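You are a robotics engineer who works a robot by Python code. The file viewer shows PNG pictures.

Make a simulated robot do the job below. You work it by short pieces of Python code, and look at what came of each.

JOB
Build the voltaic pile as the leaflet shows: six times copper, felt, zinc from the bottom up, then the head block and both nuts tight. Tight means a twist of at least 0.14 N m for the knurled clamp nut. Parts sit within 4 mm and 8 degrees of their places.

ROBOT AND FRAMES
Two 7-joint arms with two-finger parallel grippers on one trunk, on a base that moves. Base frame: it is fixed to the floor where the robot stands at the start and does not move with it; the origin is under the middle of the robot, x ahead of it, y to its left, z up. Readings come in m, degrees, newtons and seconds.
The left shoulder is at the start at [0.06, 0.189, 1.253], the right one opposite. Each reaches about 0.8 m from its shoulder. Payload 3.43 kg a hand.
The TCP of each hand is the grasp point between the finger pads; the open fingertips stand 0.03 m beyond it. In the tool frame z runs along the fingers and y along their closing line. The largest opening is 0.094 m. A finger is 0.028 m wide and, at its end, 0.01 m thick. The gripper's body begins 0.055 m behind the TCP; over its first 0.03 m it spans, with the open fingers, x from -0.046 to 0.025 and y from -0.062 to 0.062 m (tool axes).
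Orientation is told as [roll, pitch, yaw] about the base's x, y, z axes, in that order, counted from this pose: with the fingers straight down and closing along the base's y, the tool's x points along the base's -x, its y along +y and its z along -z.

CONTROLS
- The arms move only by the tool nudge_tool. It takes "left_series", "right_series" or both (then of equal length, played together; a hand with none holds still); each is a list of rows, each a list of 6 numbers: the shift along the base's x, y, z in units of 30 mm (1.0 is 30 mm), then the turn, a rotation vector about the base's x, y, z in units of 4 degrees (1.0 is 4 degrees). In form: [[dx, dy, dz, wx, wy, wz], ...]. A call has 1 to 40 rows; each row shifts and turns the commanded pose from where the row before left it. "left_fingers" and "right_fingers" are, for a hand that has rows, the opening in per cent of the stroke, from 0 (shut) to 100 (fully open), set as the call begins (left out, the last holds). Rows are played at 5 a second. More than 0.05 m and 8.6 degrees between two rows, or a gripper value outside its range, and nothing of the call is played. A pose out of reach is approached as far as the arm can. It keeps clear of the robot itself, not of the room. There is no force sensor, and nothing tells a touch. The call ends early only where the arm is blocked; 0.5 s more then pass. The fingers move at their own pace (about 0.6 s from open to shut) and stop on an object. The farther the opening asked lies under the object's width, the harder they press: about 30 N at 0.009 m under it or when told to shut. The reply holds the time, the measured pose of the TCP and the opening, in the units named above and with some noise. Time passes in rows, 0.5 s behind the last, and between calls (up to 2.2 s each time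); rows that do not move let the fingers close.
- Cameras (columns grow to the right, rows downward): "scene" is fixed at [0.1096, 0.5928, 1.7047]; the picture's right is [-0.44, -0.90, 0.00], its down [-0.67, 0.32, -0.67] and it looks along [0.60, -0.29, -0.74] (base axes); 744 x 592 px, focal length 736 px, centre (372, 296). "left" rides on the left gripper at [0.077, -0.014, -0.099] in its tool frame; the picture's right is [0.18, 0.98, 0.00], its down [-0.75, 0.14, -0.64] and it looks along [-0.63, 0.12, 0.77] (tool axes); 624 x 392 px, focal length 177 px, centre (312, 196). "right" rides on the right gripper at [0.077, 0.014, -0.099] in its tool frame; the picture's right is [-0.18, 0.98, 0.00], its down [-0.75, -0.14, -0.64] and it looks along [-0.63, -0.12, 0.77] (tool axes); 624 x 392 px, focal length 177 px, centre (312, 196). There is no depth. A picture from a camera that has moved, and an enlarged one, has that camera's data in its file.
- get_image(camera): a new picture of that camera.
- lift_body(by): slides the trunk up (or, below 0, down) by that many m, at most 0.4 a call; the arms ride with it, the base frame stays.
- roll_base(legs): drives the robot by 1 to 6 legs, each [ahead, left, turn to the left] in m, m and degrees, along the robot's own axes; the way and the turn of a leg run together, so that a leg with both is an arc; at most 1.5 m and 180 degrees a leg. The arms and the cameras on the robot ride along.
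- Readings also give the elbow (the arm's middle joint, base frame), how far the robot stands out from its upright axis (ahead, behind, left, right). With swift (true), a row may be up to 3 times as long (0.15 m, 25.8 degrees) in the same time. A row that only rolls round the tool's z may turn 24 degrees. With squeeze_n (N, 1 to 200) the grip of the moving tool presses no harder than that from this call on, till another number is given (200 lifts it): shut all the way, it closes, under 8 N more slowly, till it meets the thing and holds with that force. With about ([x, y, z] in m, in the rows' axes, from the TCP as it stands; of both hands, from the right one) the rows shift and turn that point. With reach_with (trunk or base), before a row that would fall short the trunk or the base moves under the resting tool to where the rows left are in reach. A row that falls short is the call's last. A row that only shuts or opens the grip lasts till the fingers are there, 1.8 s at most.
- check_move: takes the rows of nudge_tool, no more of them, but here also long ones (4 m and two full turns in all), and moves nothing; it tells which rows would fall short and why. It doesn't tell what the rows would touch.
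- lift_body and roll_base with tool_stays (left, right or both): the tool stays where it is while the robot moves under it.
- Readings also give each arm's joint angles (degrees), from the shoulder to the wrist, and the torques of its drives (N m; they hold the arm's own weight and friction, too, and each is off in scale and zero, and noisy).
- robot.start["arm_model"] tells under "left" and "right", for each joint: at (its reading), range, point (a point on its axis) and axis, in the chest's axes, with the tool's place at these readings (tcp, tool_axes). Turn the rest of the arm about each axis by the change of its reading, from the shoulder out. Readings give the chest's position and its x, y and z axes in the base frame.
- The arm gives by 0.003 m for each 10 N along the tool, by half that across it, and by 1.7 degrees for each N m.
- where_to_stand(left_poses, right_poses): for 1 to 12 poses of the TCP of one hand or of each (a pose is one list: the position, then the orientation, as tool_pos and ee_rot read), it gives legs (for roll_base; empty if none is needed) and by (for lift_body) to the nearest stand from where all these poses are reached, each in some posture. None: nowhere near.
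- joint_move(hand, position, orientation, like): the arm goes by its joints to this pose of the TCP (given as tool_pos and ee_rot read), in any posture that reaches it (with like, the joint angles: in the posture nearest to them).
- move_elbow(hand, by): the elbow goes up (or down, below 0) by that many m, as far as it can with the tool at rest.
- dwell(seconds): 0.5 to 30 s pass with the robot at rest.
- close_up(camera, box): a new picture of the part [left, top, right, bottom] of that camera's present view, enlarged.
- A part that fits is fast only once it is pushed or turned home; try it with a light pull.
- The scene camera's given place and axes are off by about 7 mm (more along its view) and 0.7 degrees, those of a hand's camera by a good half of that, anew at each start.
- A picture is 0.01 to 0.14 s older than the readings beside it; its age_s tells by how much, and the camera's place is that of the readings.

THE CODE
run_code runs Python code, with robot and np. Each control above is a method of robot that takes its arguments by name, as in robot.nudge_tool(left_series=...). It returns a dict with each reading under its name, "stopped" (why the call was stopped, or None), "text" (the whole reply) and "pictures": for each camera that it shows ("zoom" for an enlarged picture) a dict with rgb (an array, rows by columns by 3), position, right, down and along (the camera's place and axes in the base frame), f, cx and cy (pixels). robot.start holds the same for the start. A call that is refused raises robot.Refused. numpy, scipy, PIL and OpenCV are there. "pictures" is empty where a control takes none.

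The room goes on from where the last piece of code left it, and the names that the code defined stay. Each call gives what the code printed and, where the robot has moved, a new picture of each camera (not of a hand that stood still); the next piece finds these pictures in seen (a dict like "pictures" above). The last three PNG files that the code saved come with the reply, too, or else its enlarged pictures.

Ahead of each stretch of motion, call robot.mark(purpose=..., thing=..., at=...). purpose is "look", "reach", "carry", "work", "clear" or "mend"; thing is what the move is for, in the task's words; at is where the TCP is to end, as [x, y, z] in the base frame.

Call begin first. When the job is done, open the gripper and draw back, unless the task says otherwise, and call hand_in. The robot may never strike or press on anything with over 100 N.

Request:
begin()

```text
The code runs in /workdir/runs/start0.
t: 0.0
left_tool_pos: [0.3212, 0.4325, 1.0564]
left_ee_rot: [0.0, 0.1, 0.0]
left_finger_gap: 0.0943
left_joint angles: [43.0, 21.1, 26.4, 104.0, 0.0, 28.6, -43.0]
left_joint torques: [-1.95, -14.97, -8.23, -4.59, -0.07, 0.05, -0.04]
left_elbow: [0.2065, 0.3227, 1.4821]
right_tool_pos: [0.3214, -0.1388, 1.066]
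right_ee_rot: [0.0, 0.0, 0.0]
right_finger_gap: 0.0941
right_joint angles: [-10.7, 0.7, 39.9, 117.5, 0.0, 21.8, 10.7]
right_joint torques: [-0.18, -7.75, -6.85, -2.76, 0.03, 0.09, 0.02]
right_elbow: [0.1873, -0.1634, 1.5059]
trunk travel left (down, up): [-0.825, 0.165]
robot x, y, heading: [-0.0008, 0.0002, -0.2]
stands out: [0.377, 0.23, 0.495, 0.264]
chest position: [0.0014, 0.0009, 1.2525]
chest axes: [[1.0, 0.0, -0.001], [0.0, 1.0, -0.0009], [0.001, 0.0009, 1.0]]
at 0 s; pictures: scene, right, left
```

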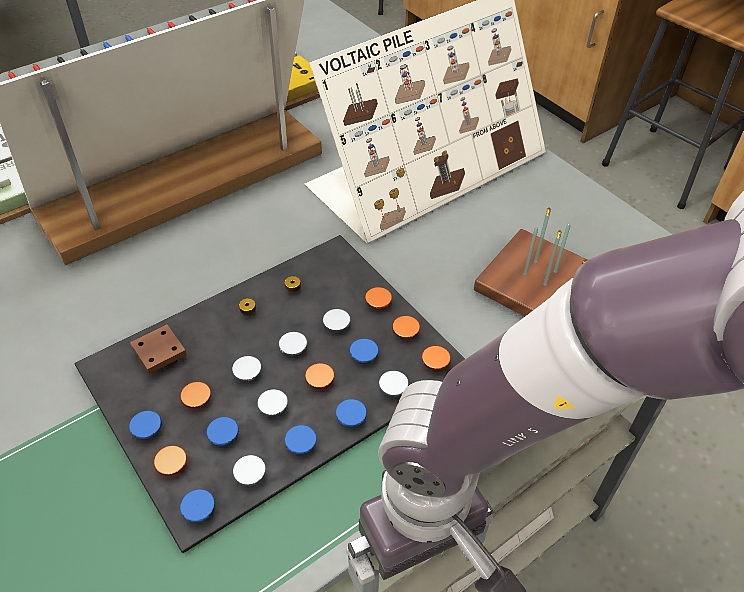

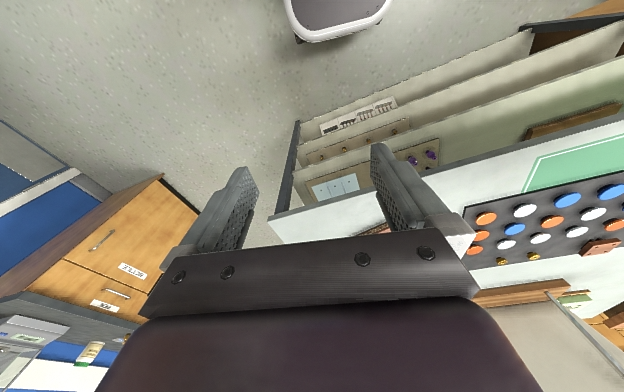

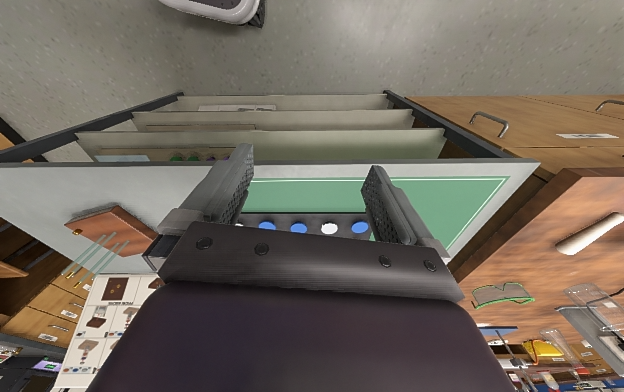

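```python
from PIL import Image
import json
def save(p,name,scale=1):
    im=Image.fromarray(np.asarray(p['rgb']).astype(np.uint8))
    if scale!=1: im=im.resize((int(im.width*scale),int(im.height*scale)),Image.LANCZOS)
    im.save(name)
print(robot.start.keys())
print(robot.start['arm_model'])
for k,p in robot.start['pictures'].items():
    print(k,{a:b for a,b in p.items() if a!='rgb'})
r=robot.close_up(camera='scene',box=[300,0,560,245]); save(r['pictures']['zoom'],'a.png'); print(r['text'])
r=robot.close_up(camera='scene',box=[310,40,440,170]); save(r['pictures']['zoom'],'b.png')
r=robot.close_up(camera='scene',box=[420,0,550,130]); save(r['pictures']['zoom'],'c.png')
```

```text
dict_keys(['stopped', 'text', 't', 'left_tool_pos', 'left_ee_rot', 'left_finger_gap', 'left_joint angles', 'left_joint torques', 'left_elbow', 'right_tool_pos', 'right_ee_rot', 'right_finger_gap', 'right_joint angles', 'right_joint torques', 'right_elbow', 'trunk travel left (down, up)', 'robot x, y, heading', 'stands out', 'chest position', 'chest axes', 'pictures', 'arm_model'])
{'left': {'at': [42.97, 21.06, 26.35, 104.0, 0.0, 28.58, -42.97], 'range': [[-129.0, 129.0], [-18.0, 155.0], [-26.0, 95.0], [2.0, 147.0], [-164.0, 164.0], [-115.0, 55.0], [-172.0, 172.0]], 'point': [[0.0588, 0.1878, -0.0994], [0.0587, 0.1878, 0.0006], [0.1003, 0.2265, 0.1489], [0.203, 0.3221, 0.2309], [0.2556, 0.3712, 0.1716], [0.3202, 0.4313, 0.0102], [0.3202, 0.4313, -0.0598]], 'axis': [[-0.001, -0.0009, 1.0], [-0.6816, 0.7317, -0.0001], [-0.6816, 0.7317, -0.0001], [-0.6816, 0.7317, -0.0001], [-0.351, -0.3269, 0.8775], [-0.6816, 0.7318, 0.0], [-0.001, -0.0009, 1.0]], 'slides': [False, False, False, False, False, False, False], 'tcp': [0.3204, 0.4315, -0.1948], 'tool_axes': [[-1.0, 0.0001, -0.001], [0.0001, 1.0,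 0.0009], [0.001, 0.0009, -1.0]]}, 'right': {'at': [-10.67, 0.74, 39.94, 117.52, -0.01, 21.8, 10.67], 'range': [[-129.0, 129.0], [-18.0, 155.0], [-26.0, 95.0], [2.0, 147.0], [-164.0, 164.0], [-115.0, 55.0], [-172.0, 172.0]], 'point': [[0.0588, -0.1898, -0.0997], [0.0587, -0.1899, 0.0003], [0.0606, -0.1897, 0.159], [0.188, -0.1657, 0.257], [0.2513, -0.1538, 0.1896], [0.3186, -0.141, 0.0189], [0.3187, -0.1409, -0.0511]], 'axis': [[0.001, 0.0009, -1.0], [-0.1851, 0.9827, 0.0007], [-0.1851, 0.9827, 0.0007], [-0.1851, 0.9827, 0.0007], [0.3659, 0.0695, -0.928], [-0.1852, 0.9827, 0.0006], [0.0011, 0.0008, -1.0]], 'slides': [False, False, False, False, False, False, False], 'tcp': [0.3189, -0.1408, -0.1861], 'tool_axes': [[-1.0, 0.0, -0.0011], [0.0, 1.0, 0.0008], [0.0011, 0.0008, -1.0]]}}
scene {'position': array([0.1096, 0.5928, 1.7047]), 'right': array([-0.4367, -0.8996,  0.    ]), 'down': array([-0.6689,  0.3247, -0.6687]), 'along': array([ 0.6016, -0.292 , -0.7436]), 'f': 735.7, 'cx': 372.0, 'cy': 296.0, 'age_s': 0.104}
right {'position': array([ 0.245 , -0.1235,  1.1638]), 'right': array([ 0.1835,  0.983 , -0.0015]), 'down': array([ 0.754 , -0.1398,  0.6419]), 'along': array([ 0.6307, -0.119 , -0.7668]), 'f': 176.6, 'cx': 312.0, 'cy': 196.0, 'age_s': 0.04}
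left {'position': array([0.2452, 0.4193, 1.1549]), 'right': array([-0.1838,  0.9829, -0.0012]), 'down': array([0.7546, 0.1419, 0.6406]), 'along': array([ 0.6299,  0.1168, -0.7678]), 'f': 176.6, 'cx': 312.0, 'cy': 196.0, 'age_s': 0.038}
2.42 times; it has an f, cx and cy of its own
at 0 s; pictures: a.png, b.png, c.png
```

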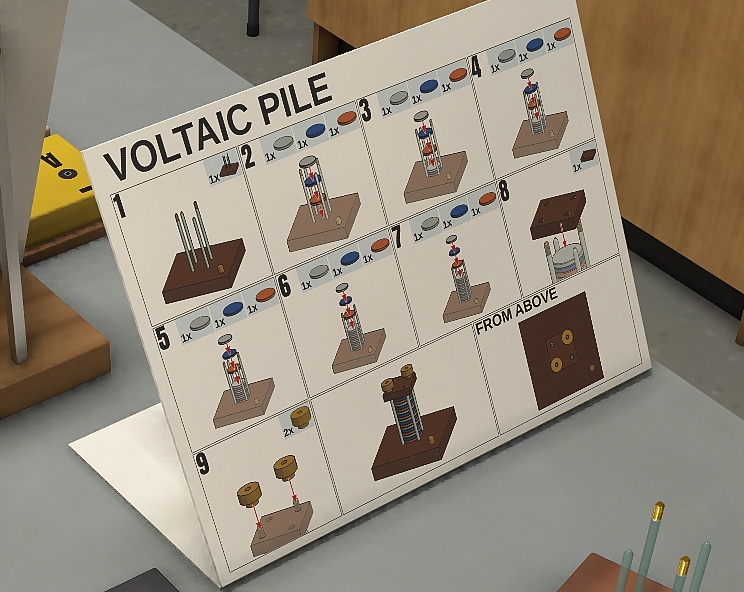

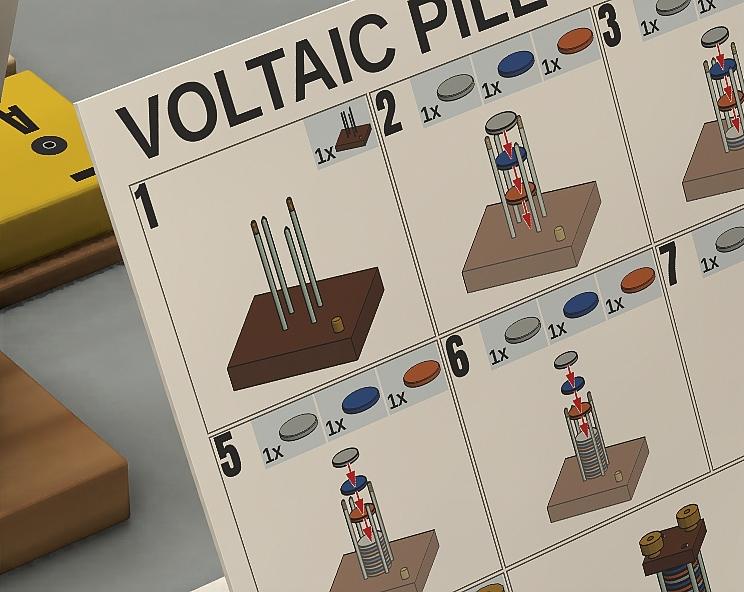

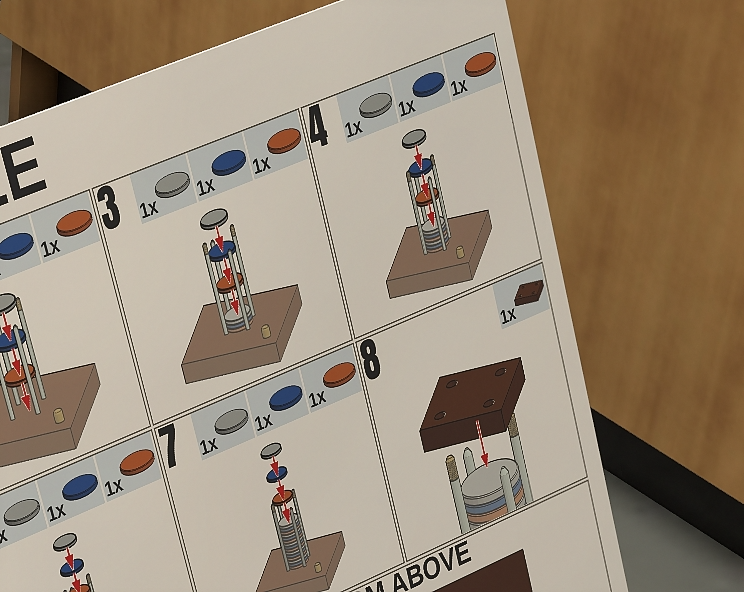

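```python
Z={}
def zoom(cam,box,name):
    r=robot.close_up(camera=cam,box=box); p=r['pictures']['zoom']; save(p,name+'.png'); Z[name]=p
    return p
p=zoom('scene',[365,110,555,240],'a')
p=zoom('scene',[465,195,605,320],'stand0')
p=zoom('scene',[120,265,320,400],'block0')
print({a:b for a,b in p.items() if a!='rgb'}, p['rgb'].shape)
```

```text
{'position': array([0.1096, 0.5928, 1.7047]), 'right': array([-0.4367, -0.8996,  0.    ]), 'down': array([-0.6689,  0.3247, -0.6687]), 'along': array([ 0.6016, -0.292 , -0.7436]), 'f': 2736.8, 'cx': 937.4, 'cy': 160.2, 'age_s': 0.104} (592, 744, 3)
at 0 s; pictures: a.png, stand0.png, block0.png
```

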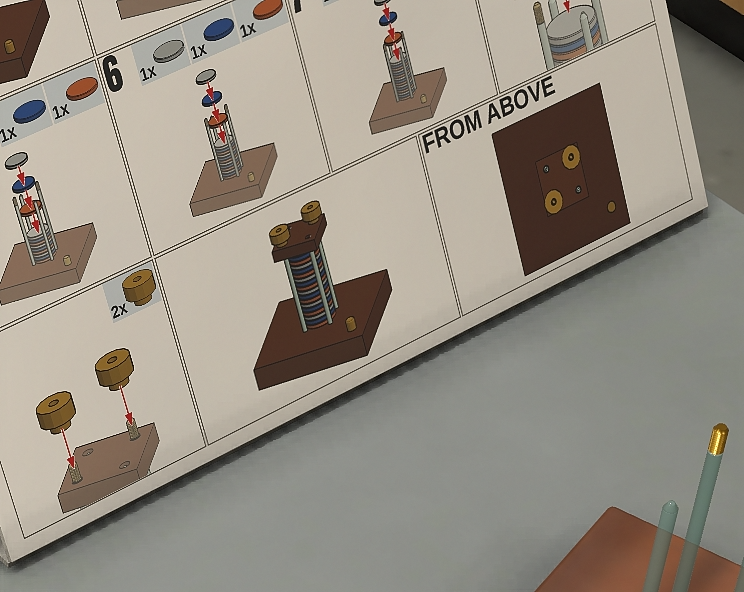

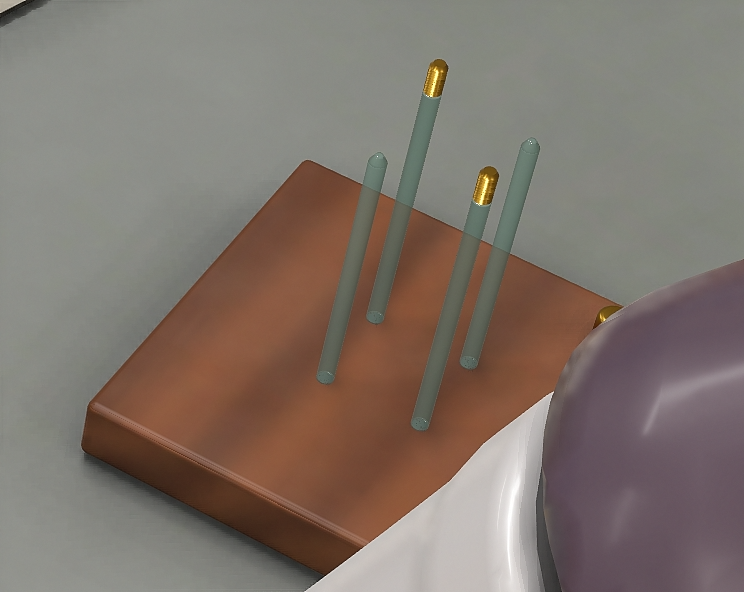

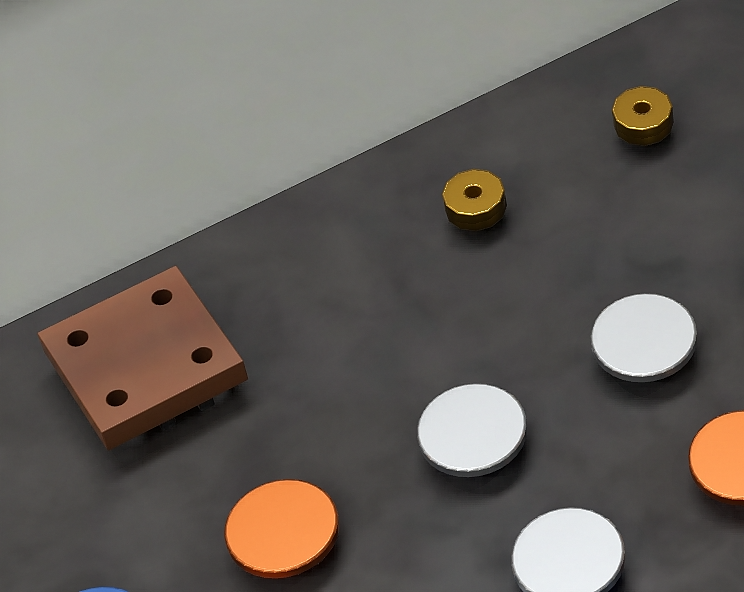

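```python
p=zoom('scene',[110,300,234,400],'blk1')
p=zoom('scene',[130,420,290,548],'d1')
p=zoom('scene',[220,250,344,350],'nut1')
```

```text
at 0 s; pictures: blk1.png, d1.png, nut1.png
```

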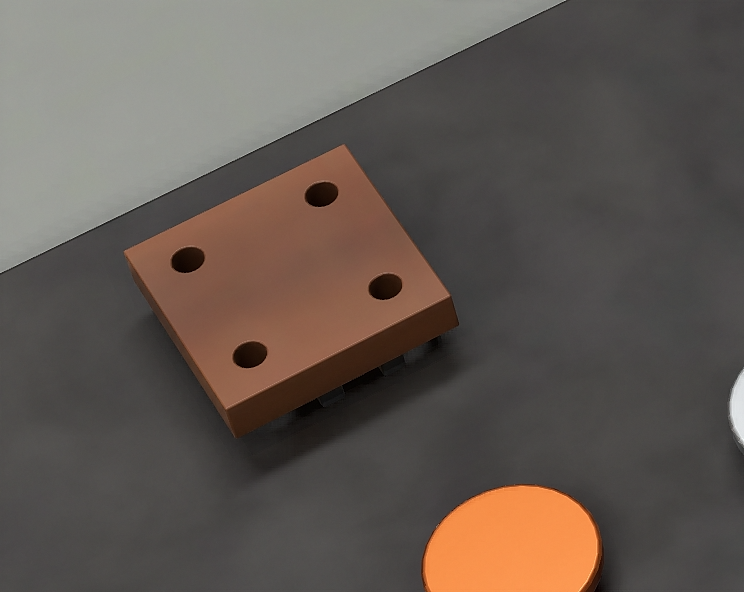

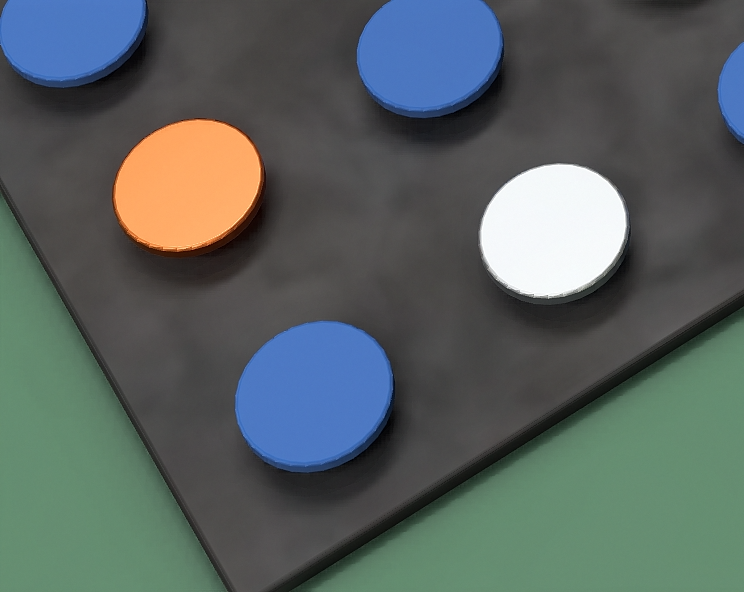

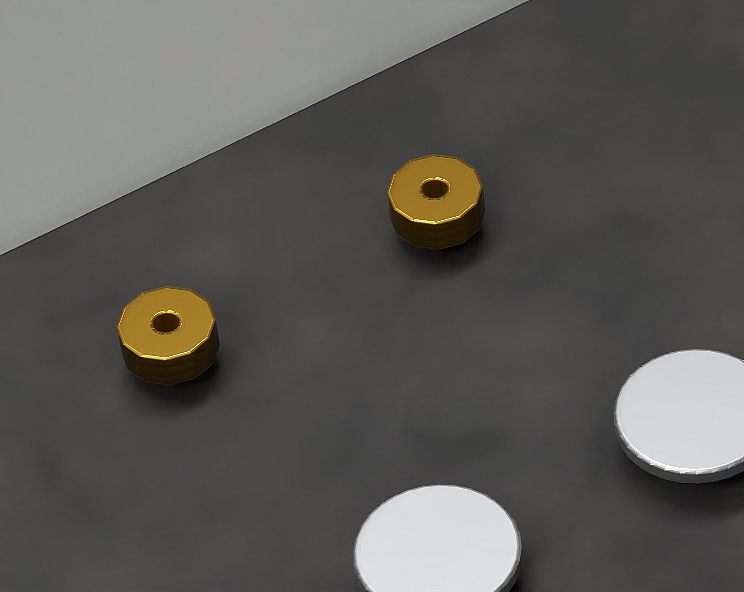

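```python
p=zoom('right',[455,165,624,285],'r1')
p=zoom('left',[45,185,185,290],'l1')
p=zoom('left',[225,195,385,255],'l2')
```

```text
at 0 s; pictures: r1.png, l1.png, l2.png
```

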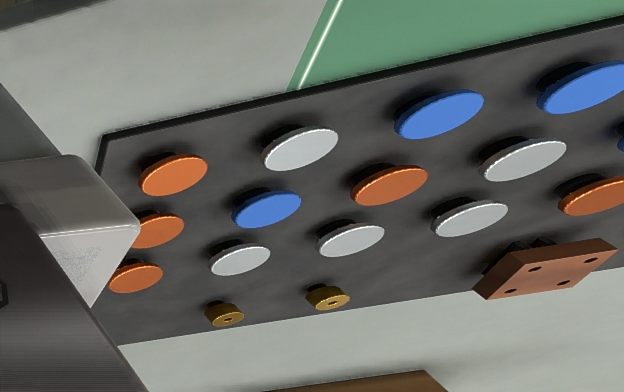

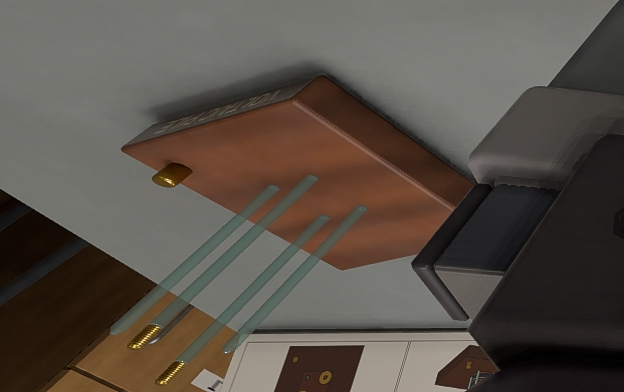

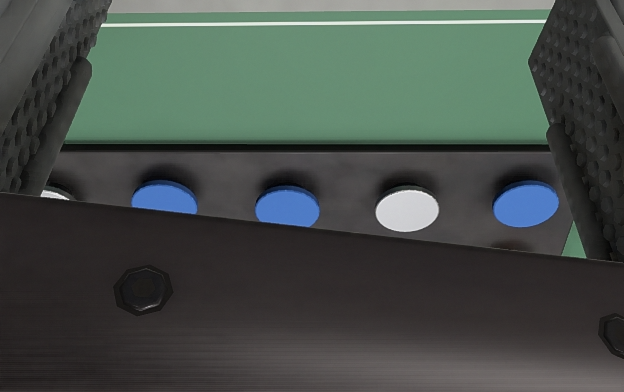

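```python
import cv2
def ray(p,u,v):
    d=np.array(p['along'])+np.array(p['right'])*(u-p['cx'])/p['f']+np.array(p['down'])*(v-p['cy'])/p['f']
    return np.array(p['position'],float), d/np.linalg.norm(d)
def onz(p,u,v,z):
    o,d=ray(p,u,v); return o+d*(z-o[2])/d[2]
def proj(p,X):
    X=np.asarray(X,float)-p['position']; 
    zz=X@np.array(p['along'])
    return np.stack([p['cx']+p['f']*(X@np.array(p['right']))/zz,p['cy']+p['f']*(X@np.array(p['down']))/zz],-1)
def tri(*obs):
    A=np.zeros((3,3));b=np.zeros(3);R=[]
    for p,u,v in obs:
        o,d=ray(p,u,v);M=np.eye(3)-np.outer(d,d);A+=M;b+=M@o;R.append((o,M))
    X=np.linalg.solve(A,b)
    return X,[float(np.linalg.norm(M@(X-o))) for o,M in R]
np.set_printoptions(precision=4,suppress=True,linewidth=160)
S0=robot.start['pictures']['scene']
r1=Z['r1'];l1=Z['l1'];l2=Z['l2'];st=Z['stand0']
for n,a,b in [('C6',(436,356),(173.5,175.5)),('C5',(394,382),(301,149.5)),('C4',(351,412),(440,115)),('B5',(364,350),(267,210)),('B4',(319,375),(390.5,186)),('A5',(336.5,319),(240.5,260)),('A4',(292.5,342.5),(351.5,241)),('A3',(246.5,367.5),(470,218.5))]:
    print(n,tri((S0,*a),(r1,*b)))
for n,a,b in [('C1',(197.5,505),(526,205.5)),('C2',(249,469.5),(407.5,211))]:
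    print(n,tri((S0,*a),(l2,*b)))
print('nut',tri((Z['nut1'],434,188),(r1,228,319.5)),tri((Z['nut1'],166,322),(r1,332,302)))
print('blk',tri((Z['blk1'],385,286),(r1,535,268)),tri((Z['blk1'],321,194),(r1,511,291)))
print('rod feet')
for a,b in [((326,377),(361,209)),((375,317),(323,218)),((421,424),(311,178)),((469,362),(272,188))]:
    print(tri((st,*a),(l1,*b)))
print('rod tips')
for a,b in [((378,152),(225,353)),((439,59),(157,384)),((490,166),(129,348)),((532,138),(111,335))]:
    print(tri((st,*a),(l1,*b)))
print('corners',tri((st,90,405),(l1,484,186)),tri((st,306,160),(l1,342,269)))
```

```text
C6 (array([0.6391, 0.2347, 0.8696]), [0.002791694250521583, 0.0027916942505215423])
C5 (array([0.6235, 0.3095, 0.8717]), [0.003063582557223597, 0.0030635825572235295])
C4 (array([0.6046, 0.3831, 0.8717]), [0.0035796092082470555, 0.0035796092082469753])
B5 (array([0.6931, 0.3222, 0.8711]), [0.002171582333071375, 0.002171582333071108])
B4 (array([0.6791, 0.3978, 0.8719]), [0.0032019776093026534, 0.0032019776093027918])
A5 (array([0.7622, 0.3344, 0.872 ]), [0.0023935228229023265, 0.0023935228229022736])
A4 (array([0.7482, 0.4096, 0.8729]), [0.0027594428855075804, 0.0027594428855077053])
A3 (array([0.7337, 0.4842, 0.873 ]), [0.0037247371657672924, 0.0037247371657671588])
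C1 (array([0.5772, 0.6067, 0.8534]), [0.00242017347076344, 0.0024201734707638045])
C2 (array([0.5989, 0.5317, 0.8504]), [0.0007517929620479243, 0.000751792962047944])
nut (array([0.8587, 0.3655, 0.8756]), [0.001426041706239591, 0.0014260417062394797]) (array([0.8434, 0.4443, 0.876 ]), [0.0025104459060595417, 0.0025104459060595117])
blk (array([0.8021, 0.566 , 0.8833]), [0.0037085092886592393, 0.0037085092886591222]) (array([0.8366, 0.5721, 0.8839]), [0.0031510013459161673, 0.003151001345916087])
rod feet
(array([0.7079, 0.0313, 0.8816]), [0.007158799090759885, 0.007158799090759822])
(array([0.7227, 0.0021, 0.8828]), [0.007349582289968353, 0.0073495822899680855])
(array([0.6753, 0.0169, 0.8832]), [0.007359098412626855, 0.0073590984126268195])
(array([ 0.6904, -0.0125,  0.8841]), [0.007500048653698843, 0.0075000486536987])
rod tips
(array([0.7096, 0.03  , 0.9792]), [0.006553457865316233, 0.0065534578653165705])
(array([ 0.7249, -0.0008,  0.9926]), [0.0068614173615114855, 0.006861417361511507])
(array([0.6778, 0.014 , 0.9928]), [0.006876515455747345, 0.006876515455747069])
(array([ 0.6915, -0.0136,  0.9818]), [0.006609469277497156, 0.006609469277497164])
corners (array([0.7792, 0.055 , 0.8102]), [0.019075416326523577, 0.019075416326523514]) (array([ 0.801 , -0.0239,  0.878 ]), [0.0074826296995608175, 0.007482629699560689])
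at 0 s; pictures: none, as the robot has not moved
```

```python
b=Z['blk1']
H=np.array([onz(b,u,v,0.883) for u,v in [(188,259),(321.5,194),(385.5,286),(250,354.5)]])
print(H,[np.linalg.norm(H[i]-H[(i+1)%4]) for i in range(4)],np.linalg.norm(H[0]-H[2]),np.linalg.norm(H[1]-H[3]))
C=np.array([onz(b,u,v,0.883) for u,v in [(124,251),(345,144),(451,295),(225,410)]])
print(C,[np.linalg.norm(C[i]-C[(i+1)%4]) for i in range(4)])
F=np.array([onz(st,u,v,0.88) for u,v in [(326,377),(375,317),(469,362),(421,424)]])
print(F,[np.linalg.norm(F[i]-F[(i+1)%4]) for i in range(4)],np.linalg.norm(F[0]-F[2]),np.linalg.norm(F[1]-F[3]))
p=zoom('scene',[485,198,609,297],'stand1')
im=Image.fromarray(p['rgb']).crop((180,30,560,500)).resize((1140,1410),Image.BICUBIC); im.save('stand1b.png')
print({a:b for a,b in p.items() if a!='rgb'})
```

```text
[[0.8356 0.605  0.883 ]
 [0.8413 0.5708 0.883 ]
 [0.8069 0.5646 0.883 ]
 [0.8009 0.5989 0.883 ]] [np.float64(0.03460569027897929), np.float64(0.034961356323393464), np.float64(0.0348135455153607), np.float64(0.03520840131940385)] 0.049497320541899884 0.049207470232766955
[[0.8447 0.6182 0.883 ]
 [0.8543 0.5614 0.883 ]
 [0.7975 0.5513 0.883 ]
 [0.7875 0.6083 0.883 ]] [np.float64(0.05753613424272739), np.float64(0.05774169882183109), np.float64(0.05780121087089721), np.float64(0.05803918087275016)]
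[[ 0.7132  0.036   0.88  ]
 [ 0.7292  0.0059  0.88  ]
 [ 0.6985 -0.01    0.88  ]
 [ 0.6823  0.0202  0.88  ]] [np.float64(0.03408367851775145), np.float64(0.03464562844563395), np.float64(0.03427948223510924), np.float64(0.03477232359771193)] 0.048352690852233704 0.049073187392590055
{'position': array([0.1096, 0.5928, 1.7047]), 'right': array([-0.4367, -0.8996,  0.    ]), 'down': array([-0.6689,  0.3247, -0.6687]), 'along': array([ 0.6016, -0.292 , -0.7436]), 'f': 4399.3, 'cx': -674.5, 'cy': 586.0, 'age_s': 0.104}
at 0 s; pictures: stand1.png, stand1b.png
```

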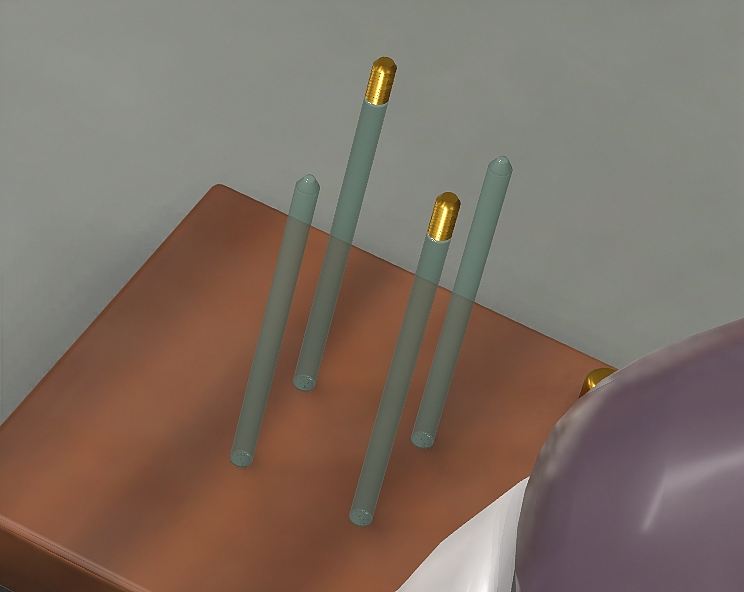

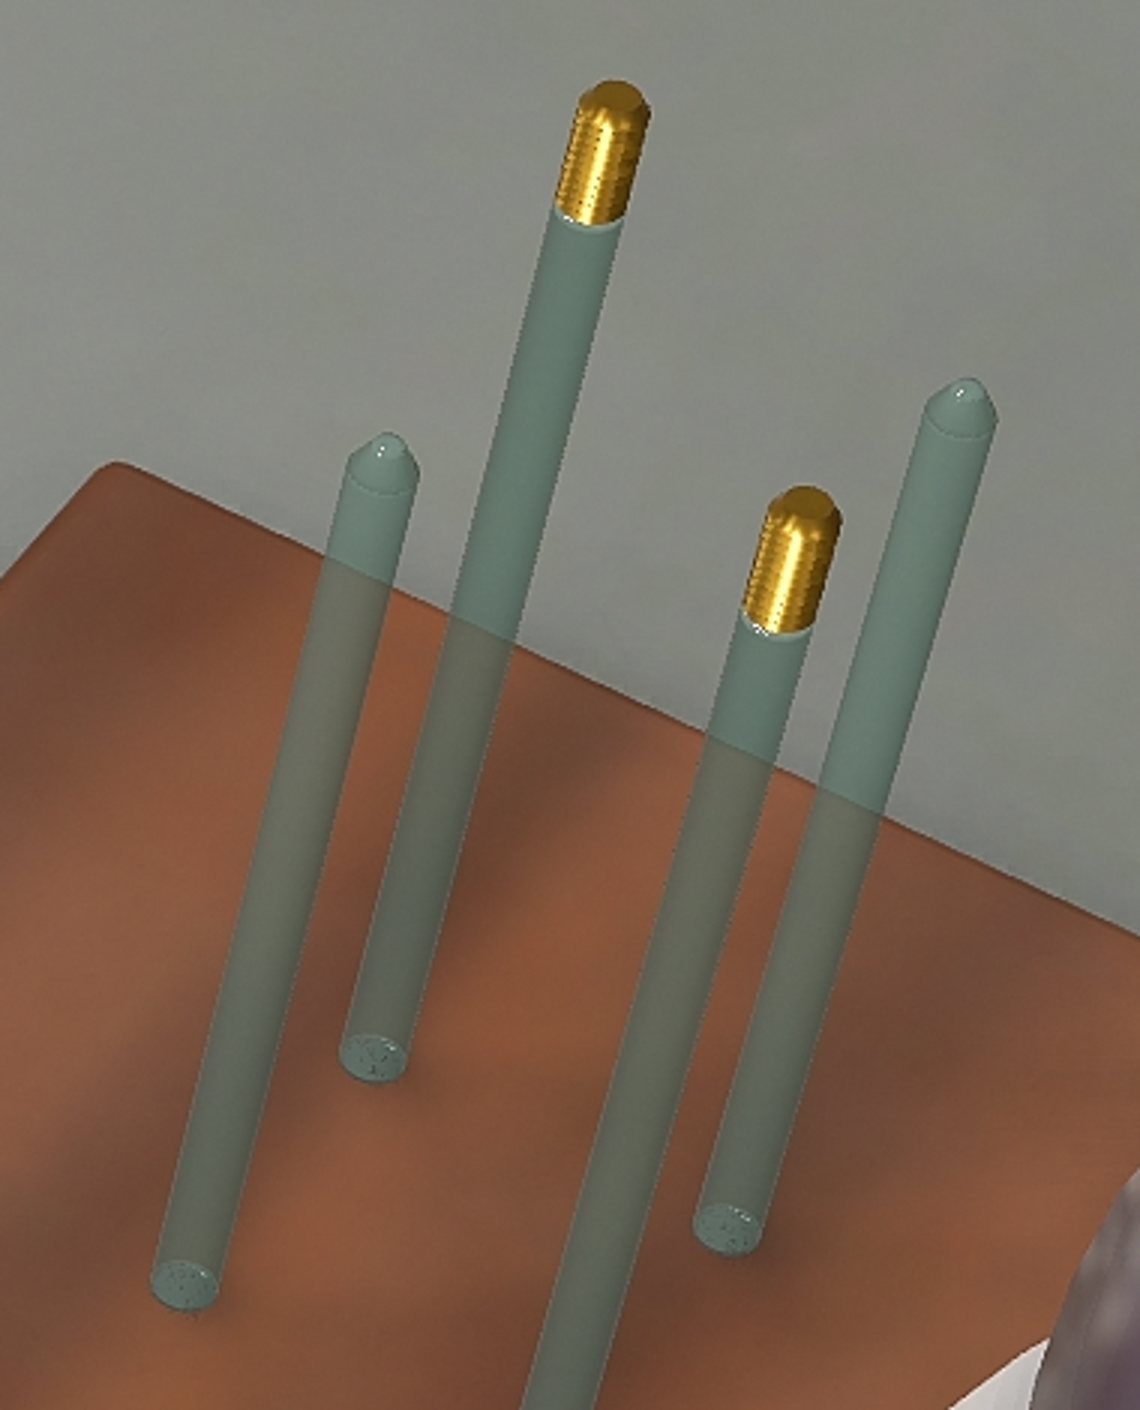

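```python
L0=robot.start['pictures']['left'];R0=robot.start['pictures']['right']
for u,v in [(0,164),(150,163),(300,161),(540,162)]: print('edge L',onz(L0,u,v,0.855))
for u,v in [(268,221),(500,151),(624,118),(283,244)]: print('edge R',onz(R0,u,v,0.855))
for u,v in [(300,590),(640,398),(546,152),(660,232)]: print('edge S',onz(S0,u,v,0.855))
print('base front', onz(R0,345,33,0.1),onz(R0,310,42,0.1),onz(L0,240,22,0.1),onz(R0,345,33,0.25),onz(L0,240,22,0.25))
print('legs',onz(L0,181,93,0),onz(L0,387,91,0),onz(R0,297,121,0))
print('tray',[onz(S0,u,v,0.858) for u,v in [(76,364),(339,236),(182,549)]])
print('leaflet',[onz(S0,u,v,0.855) for u,v in [(367,242),(547,153),(305,184)]])
p=zoom('scene',[330,470,500,592],'g1')
p=zoom('left',[130,130,290,290],'g2')
p=zoom('left',[340,150,500,310],'g3')
```

```text
edge L [ 0.5234 -0.1403  0.855 ]
edge L [0.4677 0.1448 0.855 ]
edge L [0.4104 0.4266 0.855 ]
edge L [0.3283 0.8757 0.855 ]
edge R [ 0.5612 -0.2989  0.855 ]
edge R [0.455  0.1956 0.855 ]
edge R [0.4274 0.369  0.855 ]
edge R [ 0.6651 -0.2896  0.855 ]
edge S [0.4265 0.5304 0.855 ]
edge S [0.465  0.0089 0.855 ]
edge S [ 0.9822 -0.1953  0.855 ]
edge S [ 0.7156 -0.2408  0.855 ]
base front [0.2208 0.0281 0.1   ] [ 0.2218 -0.1301  0.1   ] [0.216  0.0997 0.1   ] [0.2242 0.0067 0.25  ] [0.2202 0.1451 0.25  ]
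legs [ 0.5754 -0.2845  0.    ] [0.3489 0.8714 0.    ] [ 0.5752 -0.2838  0.    ]
tray [array([0.8618, 0.6979, 0.858 ]), array([0.9399, 0.251 , 0.858 ]), array([0.5308, 0.638 , 0.858 ])]
leaflet [array([0.9093, 0.2139, 0.855 ]), array([ 0.9788, -0.1952,  0.855 ]), array([1.0935, 0.2492, 0.855 ])]
at 0 s; pictures: g1.png, g2.png, g3.png
```

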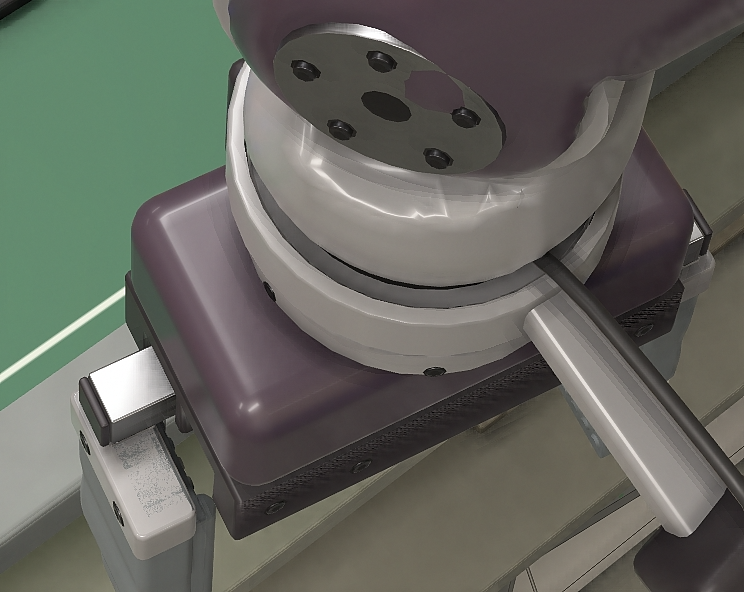

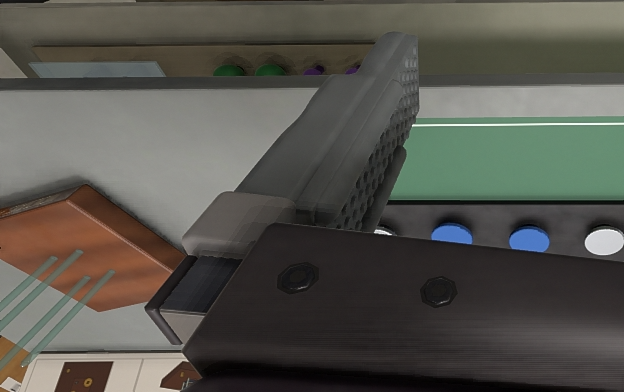

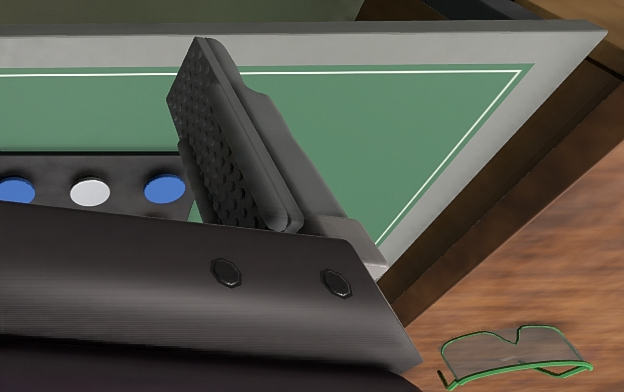

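```python
yaw=27.5
P_stand=[[0.703,0.01,0.935,0,0,yaw],[0.703,0.01,1.04,0,0,yaw]]
P_discs=[[0.56,0.61,0.90,0,0,yaw],[0.71,0.635,0.90,0,0,yaw],[0.78,0.26,0.90,0,0,yaw],[0.64,0.235,0.90,0,0,yaw]]
P_far=[[0.82,0.585,0.90,0,0,10],[0.86,0.365,0.895,0,0,yaw],[0.843,0.444,0.895,0,0,yaw]]
for nm,ps in [('all',P_stand+P_discs+P_far),('discs',P_stand+P_discs),('far',P_stand+P_far)]:
    for h in ['left','right']:
        try:
            r=robot.where_to_stand(**{h+'_poses':ps}); print(nm,h,r['text'])
        except Exception as e: print(nm,h,e)
p=zoom('right',[260,0,420,100],'g1')
p=zoom('left',[130,0,290,100],'g2')
```

```text
all left legs: [[0.15, 0.3, 0.0], [0.0, 0.0, -60.0]]
by: 0.0
all right legs: [[0.225, 0.15, 0.0], [0.0, 0.0, 90.0]]
by: -0.1
discs left legs: [[0.15, 0.225, 0.0], [0.0, 0.0, -60.0]]
by: -0.1
discs right legs: [[0.15, 0.225, 0.0], [0.0, 0.0, 90.0]]
by: -0.1
far left legs: [[0.15, 0.3, 0.0], [0.0, 0.0, -60.0]]
by: 0.0
far right legs: [[0.225, 0.15, 0.0], [0.0, 0.0, 90.0]]
by: -0.1
at 0 s; pictures: scene, g1.png, g2.png
```

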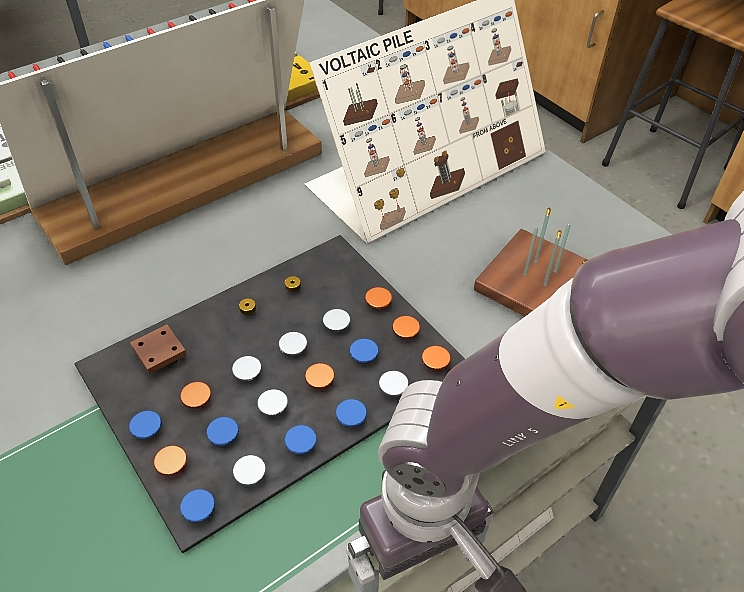

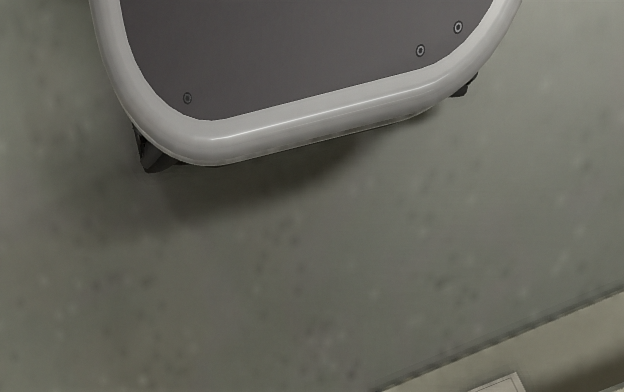

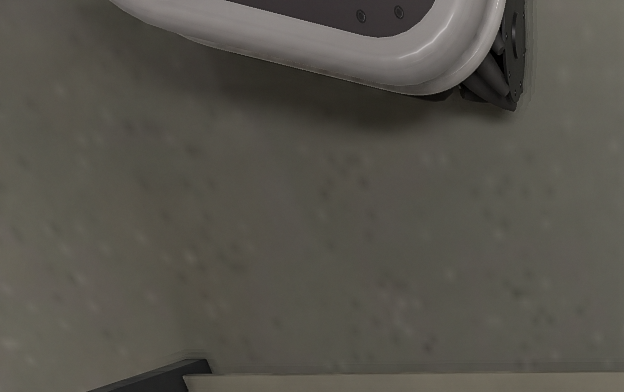

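```python
g1=Z['g1'];g2=Z['g2']
print('screw', tri((g1,420,50),(g2,362,16)), tri((g1,458,27),(g2,399,12)), onz(g1,187,98,0.27))
for z in (0.05,0.08,0.1): print('wheels',z,onz(g2,515,108,z),onz(g1,146,172,z),onz(g2,530,40,z))
for z in (0.2,0.25,0.3): print('shell',z,[onz(g1,u,v,z)[:2] for u,v in [(92,20),(115,100),(150,145),(200,165),(300,145),(430,110),(490,60),(520,5)]])
from scipy.spatial.transform import Rotation as Rot
from scipy.optimize import least_squares
AM=robot.start['arm_model']
def fk(hand,q):
    m=AM[hand];R=np.eye(3);t=np.zeros(3);pts=[]
    for i in range(7):
        a=np.array(m['axis'][i]);a=a/np.linalg.norm(a);p=np.array(m['point'][i])
        pts.append(R@p+t)
        Ri=Rot.from_rotvec(a*np.radians(q[i]-m['at'][i])).as_matrix()
        t=R@(p-Ri@p)+t;R=R@Ri
    return R@np.array(m['tcp'])+t,R@np.array(m['tool_axes']).T,np.array(pts)
R_DOWN=np.diag([-1.,1,-1])
def Rtool(rpy): return Rot.from_euler('xyz',rpy,degrees=True).as_matrix()@R_DOWN
def ik(hand,pos,R,chest,head,q0):
    Rc=Rot.from_euler('z',head,degrees=True).as_matrix()
    pl=Rc.T@(np.array(pos)-chest);Rl=Rc.T@R
    rg=np.array(AM[hand]['range'])
    def res(q):
        p,Rr,_=fk(hand,q)
        return np.r_[(p-pl)*100,Rot.from_matrix(Rr@Rl.T).as_rotvec()*10,(q-q0)*1e-4]
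    s=least_squares(res,np.clip(q0,rg[:,0]+1,rg[:,1]-1),bounds=(rg[:,0],rg[:,1]))
    p,Rr,pts=fk(hand,s.x)
    return s.x,np.linalg.norm(res(s.x)[:6]),pts@Rc.T+chest
print(fk('left',AM['left']['at'])[:2])
cam=S0['position']
def segdist(a,b,c,d):
    s=np.linspace(0,1,60)[:,None];A=a+(b-a)*s;B=c+(d-c)*s
    return np.min(np.linalg.norm(A[:,None]-B[None],axis=2))
TN=np.array([0.9806,0.196]);TB=np.array([-0.196,0.9806])
def test(a,b,hd,zc,hand='left'):
    xy=a*TN+b*TB;ch=np.r_[xy,zc];print('base',xy,'head',hd,'z',zc)
    for P in P_stand+P_discs+P_far:
        q,e,pts=ik(hand,P[:3],Rtool(P[3:]),ch,hd,np.array(AM[hand]['at']))
        occ=min(segdist(pts[i],pts[i+1],cam,np.array([0.703,0.01,0.93])) for i in range(6))
        print(P[:3],np.round(q),round(e,3),'reach',round(np.linalg.norm(pts[5]-pts[1]),3),'sight',round(occ,3))
test(0.21,0.19,-78.7,1.25)
test(0.21,0.19,-78.7,1.15)
test(0.19,0.17,-60,1.15)
```

```text
screw (array([0.1854, 0.0902, 0.2526]), [0.0001502795428848234, 0.00015027954288482508]) (array([0.1769, 0.1235, 0.2541]), [0.00018040110466968162, 0.00018040110466970434]) [ 0.1786 -0.1275  0.27  ]
wheels 0.05 [0.2153 0.1816 0.05  ] [ 0.2171 -0.1909  0.05  ] [0.1564 0.1977 0.05  ]
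wheels 0.08 [0.2161 0.1881 0.08  ] [ 0.2179 -0.1891  0.08  ] [0.1588 0.2037 0.08  ]
wheels 0.1 [0.2166 0.1924 0.1   ] [ 0.2184 -0.1879  0.1   ] [0.1604 0.2077 0.1   ]
shell 0.2 [array([ 0.1039, -0.2067]), array([ 0.1615, -0.1996]), array([ 0.2009, -0.1727]), array([ 0.2259, -0.1245]), array([ 0.2296, -0.0192]), array([0.2274, 0.1131]), array([0.2017, 0.1702]), array([0.1691, 0.1952])]
shell 0.25 [array([ 0.1112, -0.2024]), array([ 0.1658, -0.1957]), array([ 0.2032, -0.1702]), array([ 0.2269, -0.1244]), array([ 0.2304, -0.0246]), array([0.2283, 0.1008]), array([0.204, 0.155]), array([0.173 , 0.1787])]
shell 0.3 [array([ 0.1185, -0.1981]), array([ 0.1701, -0.1917]), array([ 0.2055, -0.1676]), array([ 0.2279, -0.1244]), array([ 0.2312, -0.03  ]), array([0.2292, 0.0886]), array([0.2062, 0.1397]), array([0.177 , 0.1622])]
(array([ 0.3204,  0.4315, -0.1948]), array([[-1.    ,  0.0001,  0.001 ],
       [ 0.0001,  1.    ,  0.0009],
       [-0.001 ,  0.0009, -1.    ]]))
base [0.1687 0.2275] head -78.7 z 1.25
[0.703, 0.01, 0.935] [49. 43. 29. 89. -0. 19. 58.] 0.0 reach 0.407 sight 0.092
[0.703, 0.01, 1.04] [49. 28. 24. 96. -0. 31. 58.] 0.0 reach 0.392 sight 0.093
[0.56, 0.61, 0.9] [129.  76. -12.  97. -53.  31.  26.] 4.814 reach 0.465 sight 0.011
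[0.71, 0.635, 0.9] [129.  84.   0.  45.  -2.  51. -21.] 0.339 reach 0.569 sight 0.023
[0.78, 0.26, 0.9] [86. 53. 26. 80. -0. 21. 20.] 0.0 reach 0.444 sight 0.061
[0.64, 0.235, 0.9] [ 85.  31.  51.  98.  32.  -0. -11.] 0.0 reach 0.313 sight 0.078
[0.82, 0.585, 0.9] [118.  97. -12.  35.  -0.  55. -30.] 0.959 reach 0.589 sight 0.027
[0.86, 0.365, 0.895] [96. 74. 10. 55. -0. 42. 10.] 0.0 reach 0.542 sight 0.029
[0.843, 0.444, 0.895] [105.  78.   6.  50.  -0.  46.   1.] 0.0 reach 0.555 sight 0.015
base [0.1687 0.2275] head -78.7 z 1.15
[0.703, 0.01, 0.935] [49. 29. 25. 96. -0. 30. 58.] 0.0 reach 0.392 sight 0.084
[0.703, 0.01, 1.04] [49. 19. 18. 97. -0. 46. 58.] 0.0 reach 0.403 sight 0.088
[0.56, 0.61, 0.9] [129.  60. -12. 104. -44.  36.  15.] 4.808 reach 0.44 sight 0.058
[0.71, 0.635, 0.9] [129.  69.   0.  56.  -2.  55. -22.] 0.333 reach 0.552 sight 0.073
[0.78, 0.26, 0.9] [86. 38. 24. 88. -0. 30. 20.] 0.0 reach 0.422 sight 0.036
[0.64, 0.235, 0.9] [ 85.  17.  37. 115.  -0.  10.  22.] 0.0 reach 0.281 sight 0.067
[0.82, 0.585, 0.9] [118.  80. -12.  52.  -0.  55. -30.] 1.024 reach 0.571 sight 0.077
[0.86, 0.365, 0.895] [96. 59. 11. 63. -0. 48. 10.] 0.0 reach 0.523 sight 0.012
[0.843, 0.444, 0.895] [105.  63.   8.  58.  -0.  51.   1.] 0.0 reach 0.537 sight 0.03
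base [0.153  0.2039] head -60 z 1.15
[0.703, 0.01, 0.935] [26. 35. 21. 88.  0. 36. 61.] 0.0 reach 0.43 sight 0.067
[0.703, 0.01, 1.04] [26. 26. 15. 89.  0. 50. 61.] 0.0 reach 0.44 sight 0.071
[0.56, 0.61, 0.9] [119.  38.  23.  88.  -0.  31. -32.] 0.0 reach 0.424 sight 0.053
[0.71, 0.635, 0.9] [107.  62.   8.  59.  -0.  51. -19.] 0.0 reach 0.535 sight 0.088
[0.78, 0.26, 0.9] [62. 41. 22. 85. -0. 33. 26.] 0.0 reach 0.438 sight 0.013
[0.64, 0.235, 0.9] [ 58.  20.  36. 112.  -0.  12.  30.] 0.0 reach 0.299 sight 0.042
[0.82, 0.585, 0.9] [ 95.  79. -12.  54.  -0.  55. -25.] 0.777 reach 0.568 sight 0.101
[0.86, 0.365, 0.895] [73. 61.  9. 60. -0. 50. 15.] 0.0 reach 0.531 sight 0.038
[0.843, 0.444, 0.895] [82. 63.  8. 58. -0. 51.  6.] 0.0 reach 0.538 sight 0.055
at 0 s; pictures: none, as the robot has not moved
```

```python
def planar_margin(r,dz):
    # best margin (deg) of joints 2,3,4,6 for wrist centre at horizontal r, height dz over the shoulder, tool vertical
    best=-99
    m=AM['left'];P=np.array(m['point']);u=np.array([np.cos(np.radians(42.97)),np.sin(np.radians(42.97))])
    pl=lambda v:np.array([v[:2]@u,v[2]])
    v1=pl(P[2]-P[1]);v2=pl(P[3]-P[2]);v3=pl(P[5]-P[3])
    ang=lambda v:np.degrees(np.arctan2(v[0],v[1]))
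    l1,l2,l3=map(np.linalg.norm,(v1,v2,v3))
    q2=np.arange(-18,155,1.0);a1=np.radians(ang(v1)+q2-21.06)
    w=np.array([r,dz])[None]-l1*np.c_[np.sin(a1),np.cos(a1)];d=np.linalg.norm(w,axis=1)
    c=(d**2-l2**2-l3**2)/(2*l2*l3);ok=np.abs(c)<1
    e=np.arccos(np.clip(c,-1,1));a2=np.arctan2(w[:,0],w[:,1])-np.arctan2(l3*np.sin(e),l2+l3*np.cos(e))
    q3=26.35+np.degrees(a2-a1)-(ang(v2)-ang(v1));q4=104+np.degrees(e)-(ang(v3)-ang(v2));q6=180-q2-q3-q4
    mg=np.min([q2+18,155-q2,q3+26,95-q3,q4-2,147-q4,55-q6,q6+115,np.degrees(e)-10],axis=0);mg[~ok]=-99
    return mg.max()
for zc in (1.2,1.25,1.3,1.35):
    print(zc,[ (r,round(planar_margin(r,0.90+0.205-zc)),round(planar_margin(r,1.05+0.205-zc))) for r in (0.25,0.3,0.4,0.45,0.5,0.52,0.54,0.56)])
for a,b,hd in [(0.215,0.24,-60),(0.215,0.21,-60),(0.225,0.21,-66)]:
    test(a,b,hd,1.25)
```

```text
1.2 [(0.25, 37, 18), (0.3, 43, 26), (0.4, 36, 17), (0.45, 27, 10), (0.5, 17, 1), (0.52, 12, -3), (0.54, 7, -7), (0.56, 1, -13)]
1.25 [(0.25, 43, 23), (0.3, 50, 31), (0.4, 40, 24), (0.45, 30, 17), (0.5, 20, 8), (0.52, 15, 3), (0.54, 9, -1), (0.56, 1, -7)]
1.3 [(0.25, 47, 29), (0.3, 53, 37), (0.4, 42, 31), (0.45, 33, 22), (0.5, 21, 13), (0.52, 16, 9), (0.54, 8, 4), (0.56, -5, -2)]
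1.35 [(0.25, 52, 37), (0.3, 58, 43), (0.4, 43, 36), (0.45, 33, 27), (0.5, 21, 17), (0.52, 13, 12), (0.54, -2, 7), (0.56, -99, 1)]
base [0.1638 0.2775] head -60 z 1.25
[0.703, 0.01, 0.935] [18. 55. 19. 73.  0. 32. 69.] 0.0 reach 0.479 sight 0.019
[0.703, 0.01, 1.04] [18. 42. 17. 79.  0. 42. 69.] 0.0 reach 0.466 sight 0.019
[0.56, 0.61, 0.9] [115.  44.  34.  92.  -0.  10. -27.] 0.0 reach 0.383 sight 0.057
[0.71, 0.635, 0.9] [102.  62.  18.  68.  -0.  31. -14.] 0.0 reach 0.496 sight 0.067
[0.78, 0.26, 0.9] [52. 54. 24. 78. -0. 23. 36.] 0.0 reach 0.453 sight 0.022
[0.64, 0.235, 0.9] [ 43.  39.  38. 103.  44.  -0.   1.] 0.0 reach 0.331 sight 0.009
[0.82, 0.585, 0.9] [ 90.  77.   7.  50.  -0.  46. -20.] 0.0 reach 0.554 sight 0.07
[0.86, 0.365, 0.895] [65. 70. 12. 59. -0. 38. 22.] 0.0 reach 0.528 sight 0.046
[0.843, 0.444, 0.895] [74. 69. 13. 60. -0. 37. 13.] 0.0 reach 0.525 sight 0.054
base [0.1697 0.2481] head -60 z 1.25
[0.703, 0.01, 0.935] [21. 51. 22. 79.  0. 28. 67.] 0.0 reach 0.456 sight 0.035
[0.703, 0.01, 1.04] [21. 37. 20. 85.  0. 38. 67.] 0.0 reach 0.442 sight 0.036
[0.56, 0.61, 0.9] [118.  46.  31.  88.  -0.  14. -30.] 0.0 reach 0.403 sight 0.039
[0.71, 0.635, 0.9] [105.  66.  15.  64.  -0.  35. -17.] 0.0 reach 0.511 sight 0.05
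[0.78, 0.26, 0.9] [56. 53. 26. 80. -0. 21. 32.] 0.0 reach 0.444 sight 0.001
[0.64, 0.235, 0.9] [ 49.  33.  47. 100.  41.  -0.  -2.] 0.0 reach 0.319 sight 0.017
[0.82, 0.585, 0.9] [ 93.  81.   4.  46.  -0.  49. -23.] 0.0 reach 0.564 sight 0.053
[0.86, 0.365, 0.895] [68. 70. 13. 60. -0. 38. 19.] 0.0 reach 0.526 sight 0.026
[0.843, 0.444, 0.895] [78. 70. 12. 60. -0. 38. 10.] 0.0 reach 0.527 sight 0.034
base [0.1795 0.25  ] head -66 z 1.25
[0.703, 0.01, 0.935] [27. 47. 25. 83.  0. 24. 66.] 0.0 reach 0.435 sight 0.039
[0.703, 0.01, 1.04] [27. 33. 22. 90.  0. 35. 66.] 0.0 reach 0.421 sight 0.04
[0.56, 0.61, 0.9] [127.  48.  30.  87.  -0.  15. -33.] 0.0 reach 0.411 sight 0.027
[0.71, 0.635, 0.9] [113.  66.  15.  63.  -0.  36. -20.] 0.0 reach 0.514 sight 0.036
[0.78, 0.26, 0.9] [64. 51. 28. 83. -0. 19. 29.] 0.0 reach 0.431 sight 0.011
[0.64, 0.235, 0.9] [ 58.  33.  47. 104.   0.  -3.  35.] 0.0 reach 0.305 sight 0.023
[0.82, 0.585, 0.9] [101.  80.   4.  47.  -0.  49. -25.] 0.0 reach 0.563 sight 0.039
[0.86, 0.365, 0.895] [77. 67. 15. 63. -0. 35. 17.] 0.0 reach 0.516 sight 0.012
[0.843, 0.444, 0.895] [86. 68. 14. 61. -0. 37.  7.] 0.0 reach 0.521 sight 0.02
at 0 s; pictures: none, as the robot has not moved
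```

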